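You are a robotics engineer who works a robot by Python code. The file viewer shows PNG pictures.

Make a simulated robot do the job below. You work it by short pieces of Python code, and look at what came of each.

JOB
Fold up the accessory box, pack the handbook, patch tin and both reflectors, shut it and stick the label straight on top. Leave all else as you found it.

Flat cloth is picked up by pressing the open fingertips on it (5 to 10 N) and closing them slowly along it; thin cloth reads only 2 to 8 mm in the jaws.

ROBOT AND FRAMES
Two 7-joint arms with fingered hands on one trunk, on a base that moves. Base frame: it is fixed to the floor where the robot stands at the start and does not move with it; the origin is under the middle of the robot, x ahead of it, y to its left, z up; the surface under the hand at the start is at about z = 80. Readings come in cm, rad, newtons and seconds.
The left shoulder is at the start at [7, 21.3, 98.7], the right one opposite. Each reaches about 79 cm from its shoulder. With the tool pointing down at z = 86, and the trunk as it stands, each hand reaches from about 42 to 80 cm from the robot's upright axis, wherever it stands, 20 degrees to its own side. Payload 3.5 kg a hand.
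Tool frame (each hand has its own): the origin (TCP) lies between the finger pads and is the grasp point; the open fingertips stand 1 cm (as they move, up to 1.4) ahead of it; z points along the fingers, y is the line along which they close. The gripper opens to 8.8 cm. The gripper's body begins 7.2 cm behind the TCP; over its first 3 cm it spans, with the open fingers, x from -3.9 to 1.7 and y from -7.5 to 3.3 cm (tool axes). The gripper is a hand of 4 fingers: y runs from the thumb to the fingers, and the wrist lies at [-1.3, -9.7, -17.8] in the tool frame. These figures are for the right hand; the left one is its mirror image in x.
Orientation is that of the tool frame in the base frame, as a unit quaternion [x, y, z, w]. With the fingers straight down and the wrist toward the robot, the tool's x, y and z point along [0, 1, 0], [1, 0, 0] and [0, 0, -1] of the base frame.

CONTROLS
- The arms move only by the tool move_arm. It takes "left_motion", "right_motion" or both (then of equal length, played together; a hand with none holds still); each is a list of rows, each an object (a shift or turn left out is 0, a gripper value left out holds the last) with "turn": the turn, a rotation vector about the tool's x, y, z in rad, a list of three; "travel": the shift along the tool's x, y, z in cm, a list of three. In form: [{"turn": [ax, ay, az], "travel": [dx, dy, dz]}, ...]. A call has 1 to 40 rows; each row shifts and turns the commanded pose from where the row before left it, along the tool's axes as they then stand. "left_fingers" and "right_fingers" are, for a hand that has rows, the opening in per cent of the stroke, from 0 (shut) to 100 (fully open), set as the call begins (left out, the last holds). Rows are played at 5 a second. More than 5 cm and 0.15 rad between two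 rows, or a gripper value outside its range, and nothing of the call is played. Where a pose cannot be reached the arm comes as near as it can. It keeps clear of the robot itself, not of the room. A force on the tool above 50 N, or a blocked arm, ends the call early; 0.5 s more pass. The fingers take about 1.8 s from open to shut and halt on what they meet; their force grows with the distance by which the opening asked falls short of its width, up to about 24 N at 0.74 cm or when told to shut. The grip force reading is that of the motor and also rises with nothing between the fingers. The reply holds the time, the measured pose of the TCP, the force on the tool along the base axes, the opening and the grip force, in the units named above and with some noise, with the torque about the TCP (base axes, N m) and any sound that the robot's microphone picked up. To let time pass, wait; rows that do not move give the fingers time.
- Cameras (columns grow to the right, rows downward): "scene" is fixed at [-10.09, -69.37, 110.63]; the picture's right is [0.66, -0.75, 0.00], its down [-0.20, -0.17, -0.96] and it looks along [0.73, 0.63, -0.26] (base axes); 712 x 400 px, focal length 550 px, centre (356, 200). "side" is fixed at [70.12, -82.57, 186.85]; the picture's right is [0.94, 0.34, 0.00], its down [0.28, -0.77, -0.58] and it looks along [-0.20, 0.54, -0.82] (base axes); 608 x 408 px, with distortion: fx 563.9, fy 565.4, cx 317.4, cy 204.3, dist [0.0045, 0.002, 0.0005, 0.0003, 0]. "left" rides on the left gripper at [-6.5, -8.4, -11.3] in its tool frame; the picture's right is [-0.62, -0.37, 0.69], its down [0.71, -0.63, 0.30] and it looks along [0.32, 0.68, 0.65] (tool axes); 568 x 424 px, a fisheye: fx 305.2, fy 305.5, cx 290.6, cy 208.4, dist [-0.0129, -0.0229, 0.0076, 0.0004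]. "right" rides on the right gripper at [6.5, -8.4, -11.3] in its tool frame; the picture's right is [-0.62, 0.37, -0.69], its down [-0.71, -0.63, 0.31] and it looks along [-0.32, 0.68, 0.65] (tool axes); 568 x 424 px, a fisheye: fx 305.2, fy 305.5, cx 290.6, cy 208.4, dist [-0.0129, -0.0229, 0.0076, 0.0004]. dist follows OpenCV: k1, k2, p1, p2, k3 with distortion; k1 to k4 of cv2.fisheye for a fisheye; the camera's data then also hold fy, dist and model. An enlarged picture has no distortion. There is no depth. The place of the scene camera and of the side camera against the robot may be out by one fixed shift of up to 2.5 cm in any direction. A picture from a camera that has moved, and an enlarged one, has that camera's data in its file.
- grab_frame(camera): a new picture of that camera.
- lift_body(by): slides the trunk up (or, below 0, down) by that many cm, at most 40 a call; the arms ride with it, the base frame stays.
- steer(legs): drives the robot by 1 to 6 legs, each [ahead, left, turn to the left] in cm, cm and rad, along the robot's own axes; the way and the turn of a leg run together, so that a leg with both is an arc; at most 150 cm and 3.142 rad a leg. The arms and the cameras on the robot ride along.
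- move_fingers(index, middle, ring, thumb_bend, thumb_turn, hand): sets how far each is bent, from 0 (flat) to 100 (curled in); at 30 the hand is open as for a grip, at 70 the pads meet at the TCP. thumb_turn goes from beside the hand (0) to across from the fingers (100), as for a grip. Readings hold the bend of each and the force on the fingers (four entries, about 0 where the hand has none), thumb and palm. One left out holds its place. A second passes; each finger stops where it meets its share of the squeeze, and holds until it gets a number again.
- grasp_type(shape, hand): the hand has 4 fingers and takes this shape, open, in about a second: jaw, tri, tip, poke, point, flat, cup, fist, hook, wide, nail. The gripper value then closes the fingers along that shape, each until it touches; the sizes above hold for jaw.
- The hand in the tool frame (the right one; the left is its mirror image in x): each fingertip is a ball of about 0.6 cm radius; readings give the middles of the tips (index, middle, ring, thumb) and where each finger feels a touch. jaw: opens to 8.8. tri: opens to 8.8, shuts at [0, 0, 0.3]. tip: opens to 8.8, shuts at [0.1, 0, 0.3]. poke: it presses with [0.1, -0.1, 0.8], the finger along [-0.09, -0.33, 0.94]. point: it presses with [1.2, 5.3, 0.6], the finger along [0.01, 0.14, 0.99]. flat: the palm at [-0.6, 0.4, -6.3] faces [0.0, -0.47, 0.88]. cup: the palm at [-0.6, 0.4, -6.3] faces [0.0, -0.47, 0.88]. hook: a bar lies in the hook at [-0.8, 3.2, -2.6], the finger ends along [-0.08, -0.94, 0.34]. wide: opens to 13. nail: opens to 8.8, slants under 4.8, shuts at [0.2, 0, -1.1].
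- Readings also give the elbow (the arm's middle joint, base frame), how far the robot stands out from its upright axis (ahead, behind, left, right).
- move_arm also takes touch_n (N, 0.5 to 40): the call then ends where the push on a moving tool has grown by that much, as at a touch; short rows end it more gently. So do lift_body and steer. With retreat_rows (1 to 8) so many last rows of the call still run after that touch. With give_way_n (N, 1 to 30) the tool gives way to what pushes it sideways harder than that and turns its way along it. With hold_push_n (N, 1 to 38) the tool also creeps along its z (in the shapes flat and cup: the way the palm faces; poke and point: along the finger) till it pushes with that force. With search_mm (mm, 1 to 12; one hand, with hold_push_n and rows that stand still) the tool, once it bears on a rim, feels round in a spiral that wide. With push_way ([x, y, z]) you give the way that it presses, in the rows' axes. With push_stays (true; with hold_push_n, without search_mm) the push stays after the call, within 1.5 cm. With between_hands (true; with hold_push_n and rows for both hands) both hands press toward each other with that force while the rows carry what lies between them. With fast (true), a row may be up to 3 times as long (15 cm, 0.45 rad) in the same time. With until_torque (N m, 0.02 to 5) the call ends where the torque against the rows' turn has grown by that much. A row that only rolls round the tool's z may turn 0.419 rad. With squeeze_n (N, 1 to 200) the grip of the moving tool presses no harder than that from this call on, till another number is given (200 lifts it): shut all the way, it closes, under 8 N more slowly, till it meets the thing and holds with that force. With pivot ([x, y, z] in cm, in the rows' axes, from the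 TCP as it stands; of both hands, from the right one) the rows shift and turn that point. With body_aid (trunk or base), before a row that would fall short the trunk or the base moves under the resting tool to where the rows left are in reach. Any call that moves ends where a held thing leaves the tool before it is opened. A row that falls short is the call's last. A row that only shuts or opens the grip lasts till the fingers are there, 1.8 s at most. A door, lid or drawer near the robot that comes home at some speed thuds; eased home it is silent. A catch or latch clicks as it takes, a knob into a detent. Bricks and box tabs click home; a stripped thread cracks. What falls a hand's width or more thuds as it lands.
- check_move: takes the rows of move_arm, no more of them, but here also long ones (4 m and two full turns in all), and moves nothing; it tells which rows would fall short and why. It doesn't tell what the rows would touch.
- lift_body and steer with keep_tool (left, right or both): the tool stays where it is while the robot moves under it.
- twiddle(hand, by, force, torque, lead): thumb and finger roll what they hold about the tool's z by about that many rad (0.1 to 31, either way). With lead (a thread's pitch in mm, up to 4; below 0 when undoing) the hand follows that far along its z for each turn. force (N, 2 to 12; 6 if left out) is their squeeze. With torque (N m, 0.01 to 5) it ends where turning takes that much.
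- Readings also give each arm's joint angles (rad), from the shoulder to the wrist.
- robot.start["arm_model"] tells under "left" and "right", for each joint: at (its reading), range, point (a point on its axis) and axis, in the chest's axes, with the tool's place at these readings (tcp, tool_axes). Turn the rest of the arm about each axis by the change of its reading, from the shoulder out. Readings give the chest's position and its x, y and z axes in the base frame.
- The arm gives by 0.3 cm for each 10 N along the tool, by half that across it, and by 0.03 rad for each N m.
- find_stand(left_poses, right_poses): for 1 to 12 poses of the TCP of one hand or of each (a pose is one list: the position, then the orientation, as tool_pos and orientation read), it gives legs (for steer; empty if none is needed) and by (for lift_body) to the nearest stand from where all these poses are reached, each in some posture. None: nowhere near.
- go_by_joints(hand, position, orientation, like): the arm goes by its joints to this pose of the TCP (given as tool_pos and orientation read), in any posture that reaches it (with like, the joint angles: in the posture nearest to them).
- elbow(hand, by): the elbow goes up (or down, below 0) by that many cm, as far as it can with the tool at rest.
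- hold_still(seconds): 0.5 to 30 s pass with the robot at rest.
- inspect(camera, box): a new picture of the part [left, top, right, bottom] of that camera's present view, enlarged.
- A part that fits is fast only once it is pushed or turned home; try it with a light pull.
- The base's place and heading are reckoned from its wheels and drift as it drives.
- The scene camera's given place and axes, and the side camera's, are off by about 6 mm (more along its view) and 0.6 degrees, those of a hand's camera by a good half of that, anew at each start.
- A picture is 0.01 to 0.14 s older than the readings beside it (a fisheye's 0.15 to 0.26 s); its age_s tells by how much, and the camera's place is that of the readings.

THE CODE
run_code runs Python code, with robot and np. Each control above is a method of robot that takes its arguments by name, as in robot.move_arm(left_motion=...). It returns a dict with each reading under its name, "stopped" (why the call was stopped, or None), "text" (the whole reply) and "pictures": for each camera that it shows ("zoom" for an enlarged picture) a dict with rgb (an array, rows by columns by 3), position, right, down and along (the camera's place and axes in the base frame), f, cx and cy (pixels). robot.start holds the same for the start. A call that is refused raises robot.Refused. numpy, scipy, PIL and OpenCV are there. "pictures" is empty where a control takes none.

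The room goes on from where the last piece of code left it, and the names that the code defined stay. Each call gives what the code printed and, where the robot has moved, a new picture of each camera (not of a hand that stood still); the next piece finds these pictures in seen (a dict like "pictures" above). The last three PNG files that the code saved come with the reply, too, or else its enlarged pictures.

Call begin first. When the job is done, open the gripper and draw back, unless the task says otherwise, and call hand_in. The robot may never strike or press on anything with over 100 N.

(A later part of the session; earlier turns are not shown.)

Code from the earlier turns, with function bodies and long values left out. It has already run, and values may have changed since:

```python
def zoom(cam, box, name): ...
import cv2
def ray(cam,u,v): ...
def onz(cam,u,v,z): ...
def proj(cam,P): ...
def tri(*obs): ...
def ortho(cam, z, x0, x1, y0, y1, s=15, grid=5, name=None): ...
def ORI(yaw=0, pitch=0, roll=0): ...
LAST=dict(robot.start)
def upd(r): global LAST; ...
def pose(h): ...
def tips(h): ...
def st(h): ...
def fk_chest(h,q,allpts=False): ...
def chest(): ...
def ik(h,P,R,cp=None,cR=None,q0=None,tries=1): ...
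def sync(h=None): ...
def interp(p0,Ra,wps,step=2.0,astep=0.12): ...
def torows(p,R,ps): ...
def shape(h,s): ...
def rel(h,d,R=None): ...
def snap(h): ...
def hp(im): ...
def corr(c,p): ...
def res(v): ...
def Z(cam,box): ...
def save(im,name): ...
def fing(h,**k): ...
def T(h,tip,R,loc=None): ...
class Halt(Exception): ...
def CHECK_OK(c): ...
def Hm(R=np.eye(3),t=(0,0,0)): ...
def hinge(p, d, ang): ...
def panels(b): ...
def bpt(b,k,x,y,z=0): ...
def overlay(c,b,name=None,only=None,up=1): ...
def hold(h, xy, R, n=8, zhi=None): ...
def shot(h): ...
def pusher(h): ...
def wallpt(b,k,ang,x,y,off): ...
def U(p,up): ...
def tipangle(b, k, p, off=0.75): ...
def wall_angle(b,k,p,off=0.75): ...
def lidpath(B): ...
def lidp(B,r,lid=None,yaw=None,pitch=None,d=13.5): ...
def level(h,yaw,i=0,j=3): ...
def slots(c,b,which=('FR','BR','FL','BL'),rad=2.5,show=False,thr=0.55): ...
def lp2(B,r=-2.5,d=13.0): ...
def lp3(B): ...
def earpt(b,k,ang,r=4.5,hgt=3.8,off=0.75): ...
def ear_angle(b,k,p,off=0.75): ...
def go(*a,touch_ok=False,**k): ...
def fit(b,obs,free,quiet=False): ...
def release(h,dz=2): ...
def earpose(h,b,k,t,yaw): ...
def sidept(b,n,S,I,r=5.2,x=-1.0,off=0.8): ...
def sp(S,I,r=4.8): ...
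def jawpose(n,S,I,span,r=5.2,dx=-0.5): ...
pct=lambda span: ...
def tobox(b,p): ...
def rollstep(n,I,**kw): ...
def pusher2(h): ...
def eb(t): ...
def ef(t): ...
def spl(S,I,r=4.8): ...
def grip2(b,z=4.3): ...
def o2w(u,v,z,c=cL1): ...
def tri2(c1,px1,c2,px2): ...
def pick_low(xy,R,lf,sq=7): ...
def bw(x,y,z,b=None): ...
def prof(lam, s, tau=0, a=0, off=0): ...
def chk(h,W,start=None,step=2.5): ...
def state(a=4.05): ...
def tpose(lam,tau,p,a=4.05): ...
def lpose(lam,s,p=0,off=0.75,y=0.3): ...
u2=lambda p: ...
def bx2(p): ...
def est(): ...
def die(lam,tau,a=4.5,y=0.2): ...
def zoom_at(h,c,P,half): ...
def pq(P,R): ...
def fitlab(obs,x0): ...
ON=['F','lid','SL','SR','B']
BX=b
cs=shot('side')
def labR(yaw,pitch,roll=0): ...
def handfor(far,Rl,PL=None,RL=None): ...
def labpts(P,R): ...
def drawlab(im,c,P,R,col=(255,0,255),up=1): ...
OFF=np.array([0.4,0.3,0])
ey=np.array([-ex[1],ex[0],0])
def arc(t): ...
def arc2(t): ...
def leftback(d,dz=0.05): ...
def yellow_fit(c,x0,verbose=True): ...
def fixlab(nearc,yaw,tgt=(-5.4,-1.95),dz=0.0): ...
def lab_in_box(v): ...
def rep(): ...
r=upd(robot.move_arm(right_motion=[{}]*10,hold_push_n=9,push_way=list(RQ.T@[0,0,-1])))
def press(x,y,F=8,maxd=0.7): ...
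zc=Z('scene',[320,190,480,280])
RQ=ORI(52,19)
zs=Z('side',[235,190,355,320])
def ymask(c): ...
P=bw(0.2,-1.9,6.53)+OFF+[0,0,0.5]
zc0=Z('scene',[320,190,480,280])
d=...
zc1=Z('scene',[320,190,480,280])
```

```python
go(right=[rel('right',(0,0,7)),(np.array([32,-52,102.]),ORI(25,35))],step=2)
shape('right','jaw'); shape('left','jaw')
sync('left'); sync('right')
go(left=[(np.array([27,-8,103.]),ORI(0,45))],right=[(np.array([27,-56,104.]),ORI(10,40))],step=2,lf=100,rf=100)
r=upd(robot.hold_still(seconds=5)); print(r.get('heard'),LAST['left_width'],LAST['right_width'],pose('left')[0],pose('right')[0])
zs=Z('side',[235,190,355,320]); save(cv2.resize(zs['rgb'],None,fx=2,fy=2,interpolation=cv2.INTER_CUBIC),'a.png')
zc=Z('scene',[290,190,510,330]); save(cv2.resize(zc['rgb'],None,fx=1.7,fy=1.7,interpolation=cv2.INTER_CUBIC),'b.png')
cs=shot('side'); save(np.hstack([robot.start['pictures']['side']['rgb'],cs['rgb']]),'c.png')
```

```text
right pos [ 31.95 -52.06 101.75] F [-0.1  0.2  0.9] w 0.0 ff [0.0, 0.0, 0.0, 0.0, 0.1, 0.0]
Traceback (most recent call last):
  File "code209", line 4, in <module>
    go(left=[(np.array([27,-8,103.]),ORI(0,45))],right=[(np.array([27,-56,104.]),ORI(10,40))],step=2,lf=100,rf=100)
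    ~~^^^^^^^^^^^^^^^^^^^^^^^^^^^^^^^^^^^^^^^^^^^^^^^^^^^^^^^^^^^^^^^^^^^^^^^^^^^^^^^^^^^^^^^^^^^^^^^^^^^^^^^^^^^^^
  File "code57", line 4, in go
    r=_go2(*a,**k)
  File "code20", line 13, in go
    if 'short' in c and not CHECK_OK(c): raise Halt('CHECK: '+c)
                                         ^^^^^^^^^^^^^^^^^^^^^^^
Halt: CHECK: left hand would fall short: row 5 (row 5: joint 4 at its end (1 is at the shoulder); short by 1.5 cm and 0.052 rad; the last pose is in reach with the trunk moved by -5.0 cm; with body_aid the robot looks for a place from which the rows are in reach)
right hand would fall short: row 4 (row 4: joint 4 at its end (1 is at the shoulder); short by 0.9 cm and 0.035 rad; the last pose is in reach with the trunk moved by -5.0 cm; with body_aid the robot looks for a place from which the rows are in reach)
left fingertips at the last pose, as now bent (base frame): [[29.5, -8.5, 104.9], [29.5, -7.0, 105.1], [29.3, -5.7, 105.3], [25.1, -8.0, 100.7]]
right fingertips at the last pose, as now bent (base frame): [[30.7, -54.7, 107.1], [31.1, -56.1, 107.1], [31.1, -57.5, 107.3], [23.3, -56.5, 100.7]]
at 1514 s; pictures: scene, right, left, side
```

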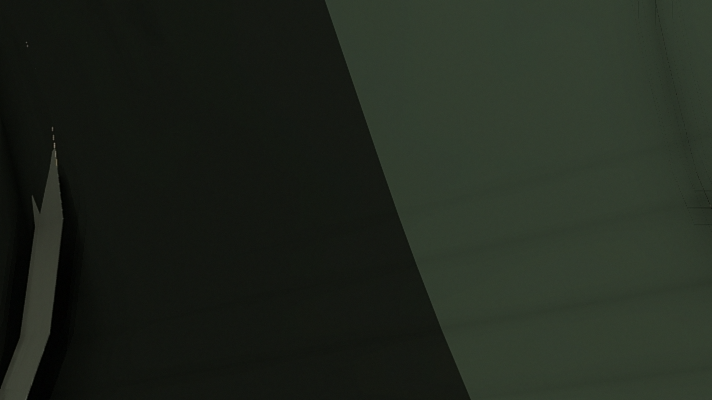

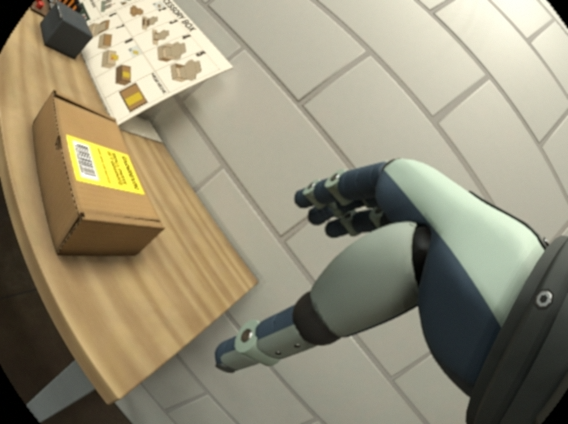

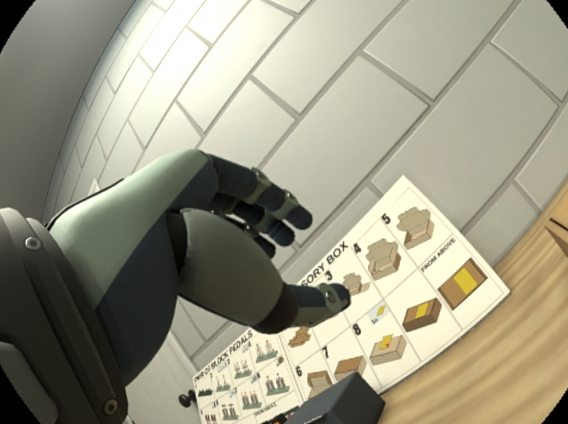

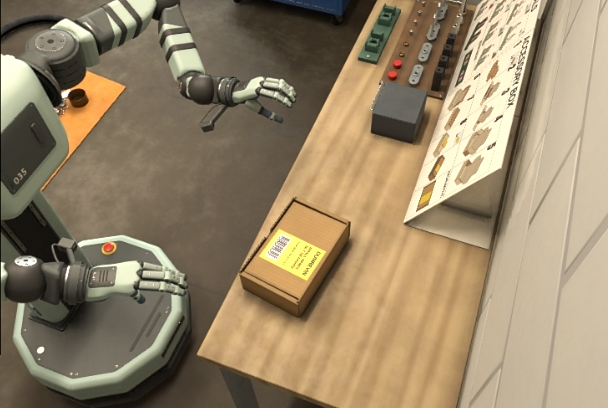

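```python
sync('left'); sync('right')
go(left=[rel('left',(0,0,3))],right=[(np.array([38,-54,104.]),ORI(30,30))],step=1.5,lf=100,rf=100)
r=upd(robot.hold_still(seconds=5)); print(r.get('heard'),LAST['left_width'],LAST['right_width'],pose('left')[0],pose('right')[0],LAST['left_mean force'],LAST['right_mean force'])
zs=Z('side',[235,190,355,320]); save(cv2.resize(zs['rgb'],None,fx=2,fy=2,interpolation=cv2.INTER_CUBIC),'a.png')
cr=shot('right'); zr=zoom_at('right',cr,bw(0,0,4),90); save(cv2.resize(zr['rgb'],None,fx=1.6,fy=1.6,interpolation=cv2.INTER_CUBIC),'b.png')
cs=shot('side'); save(np.hstack([robot.start['pictures']['side']['rgb'],cs['rgb']]),'c.png')
```

```text
left pos [ 33.95  -4.74 102.07] F [-0.4  0.7  0.2] w 8.12 ff [0.0, 0.0, 0.1, 0.0, 0.0, 0.0]
right pos [ 38.06 -54.06 103.96] F [ 0.2 -0.3  0. ] w 8.58 ff [0.0, 0.0, 0.0, 0.0, 0.0, 0.0]
None 8.12 8.58 [ 33.96  -4.77 102.11] [ 38.03 -54.12 104.02] [0.08, -0.04, -0.07] [-0.05, 0.04, -0.06]
at 1523 s; pictures: scene, right, left, side, a.png, b.png, c.png
```

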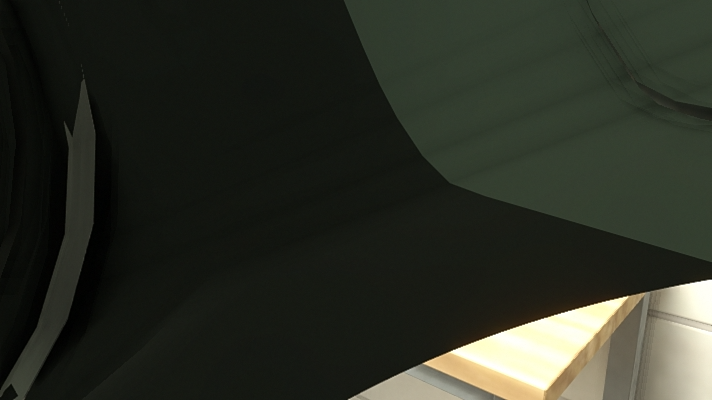

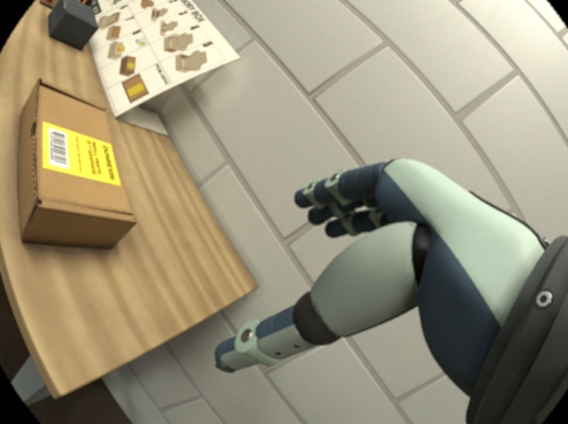

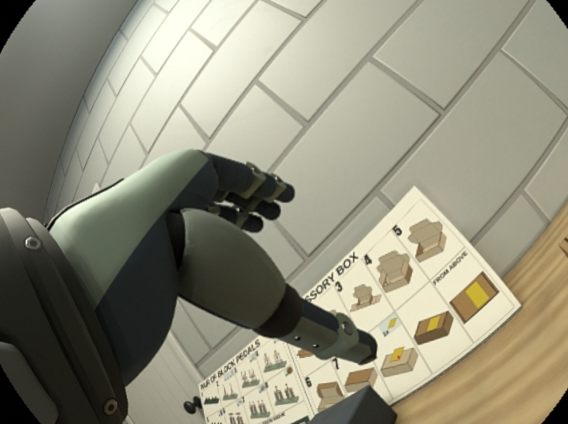

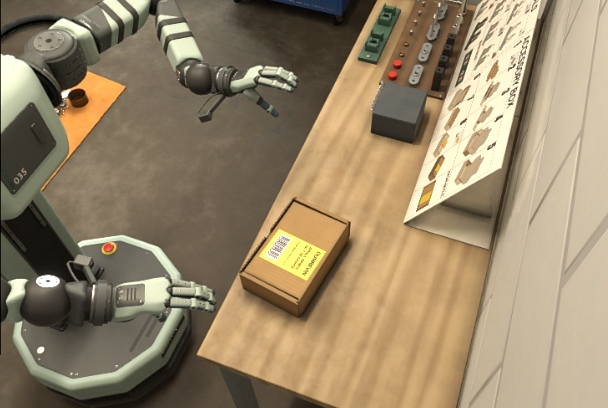

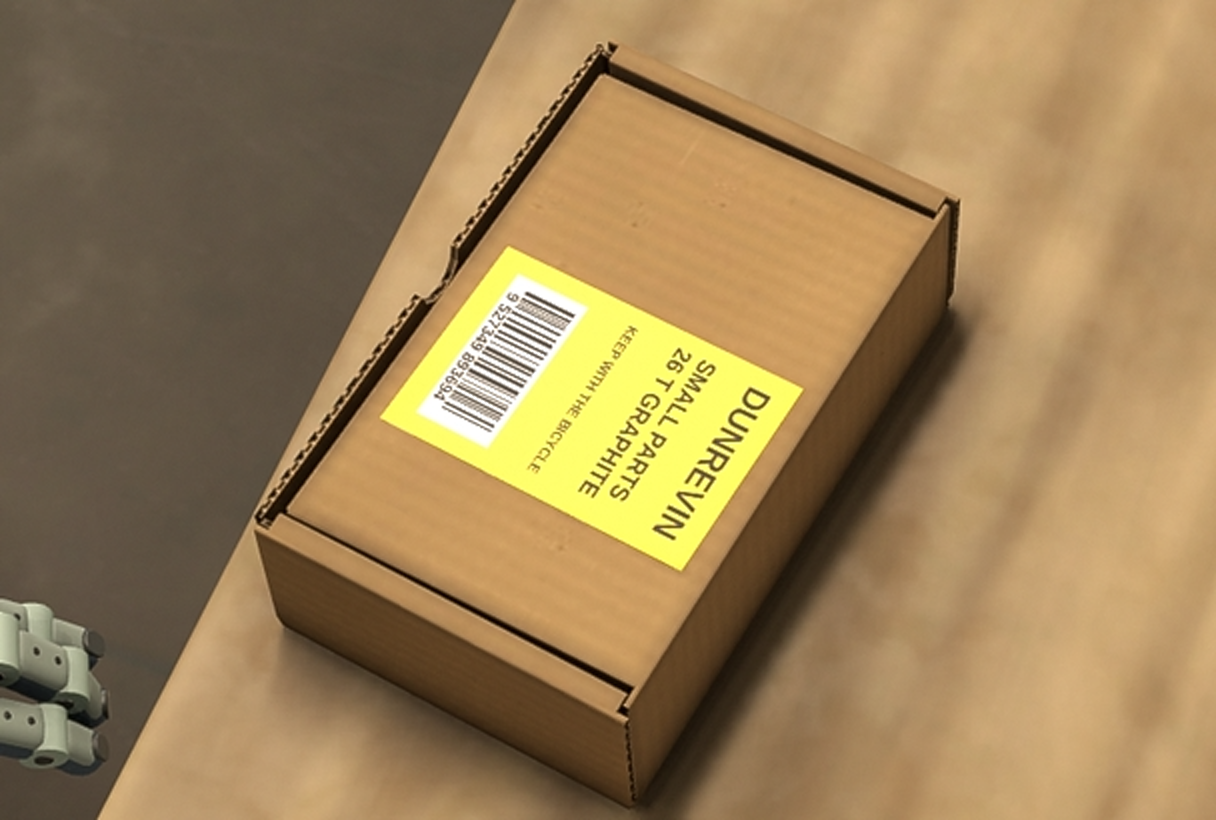

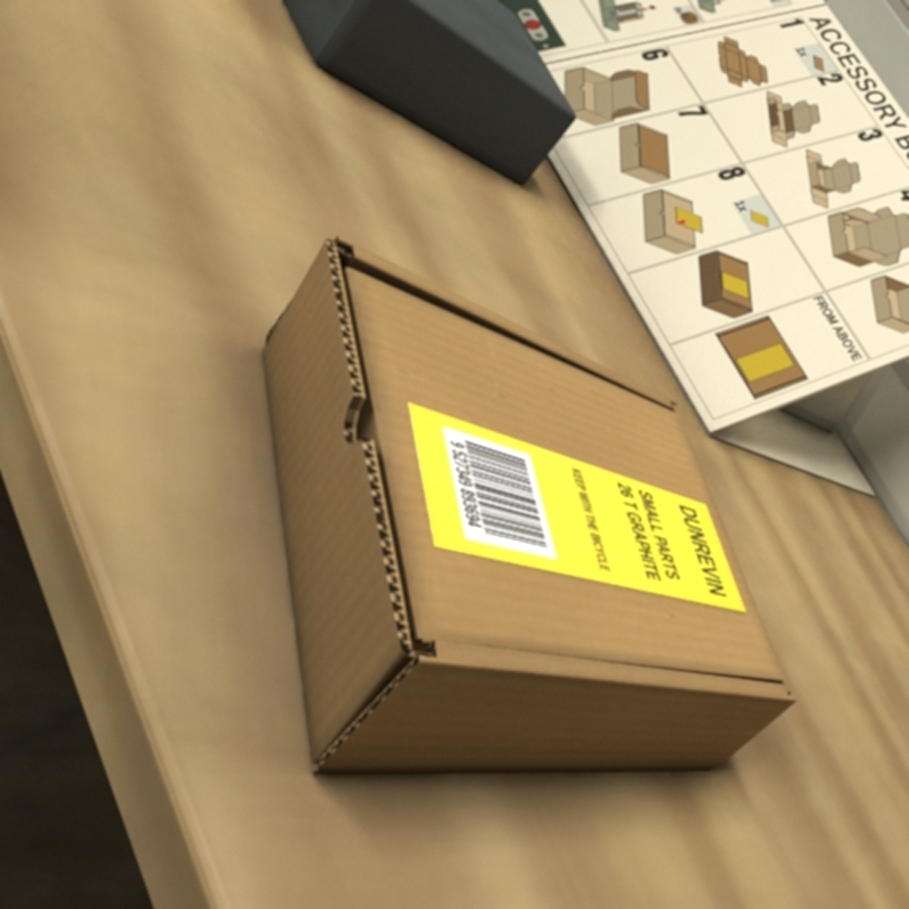

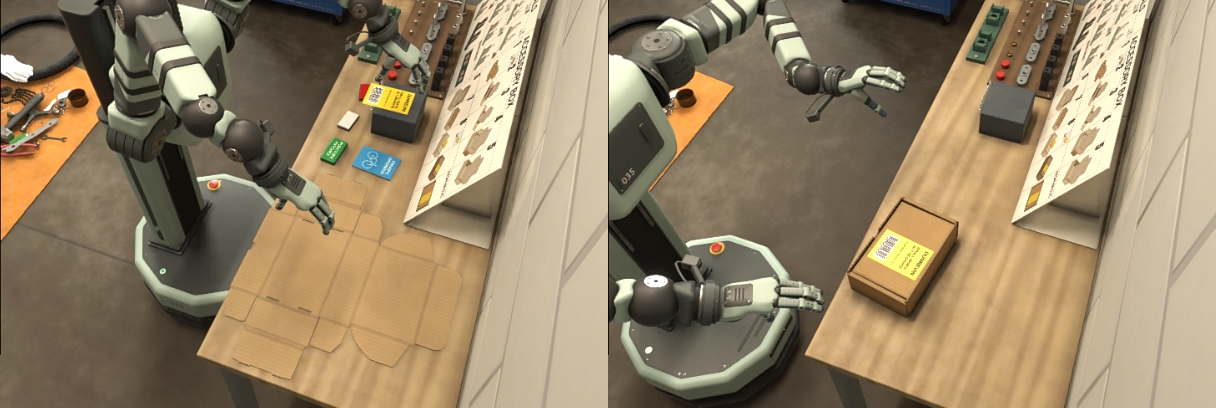

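Request:
hand_in()

```text
Handed in.
```

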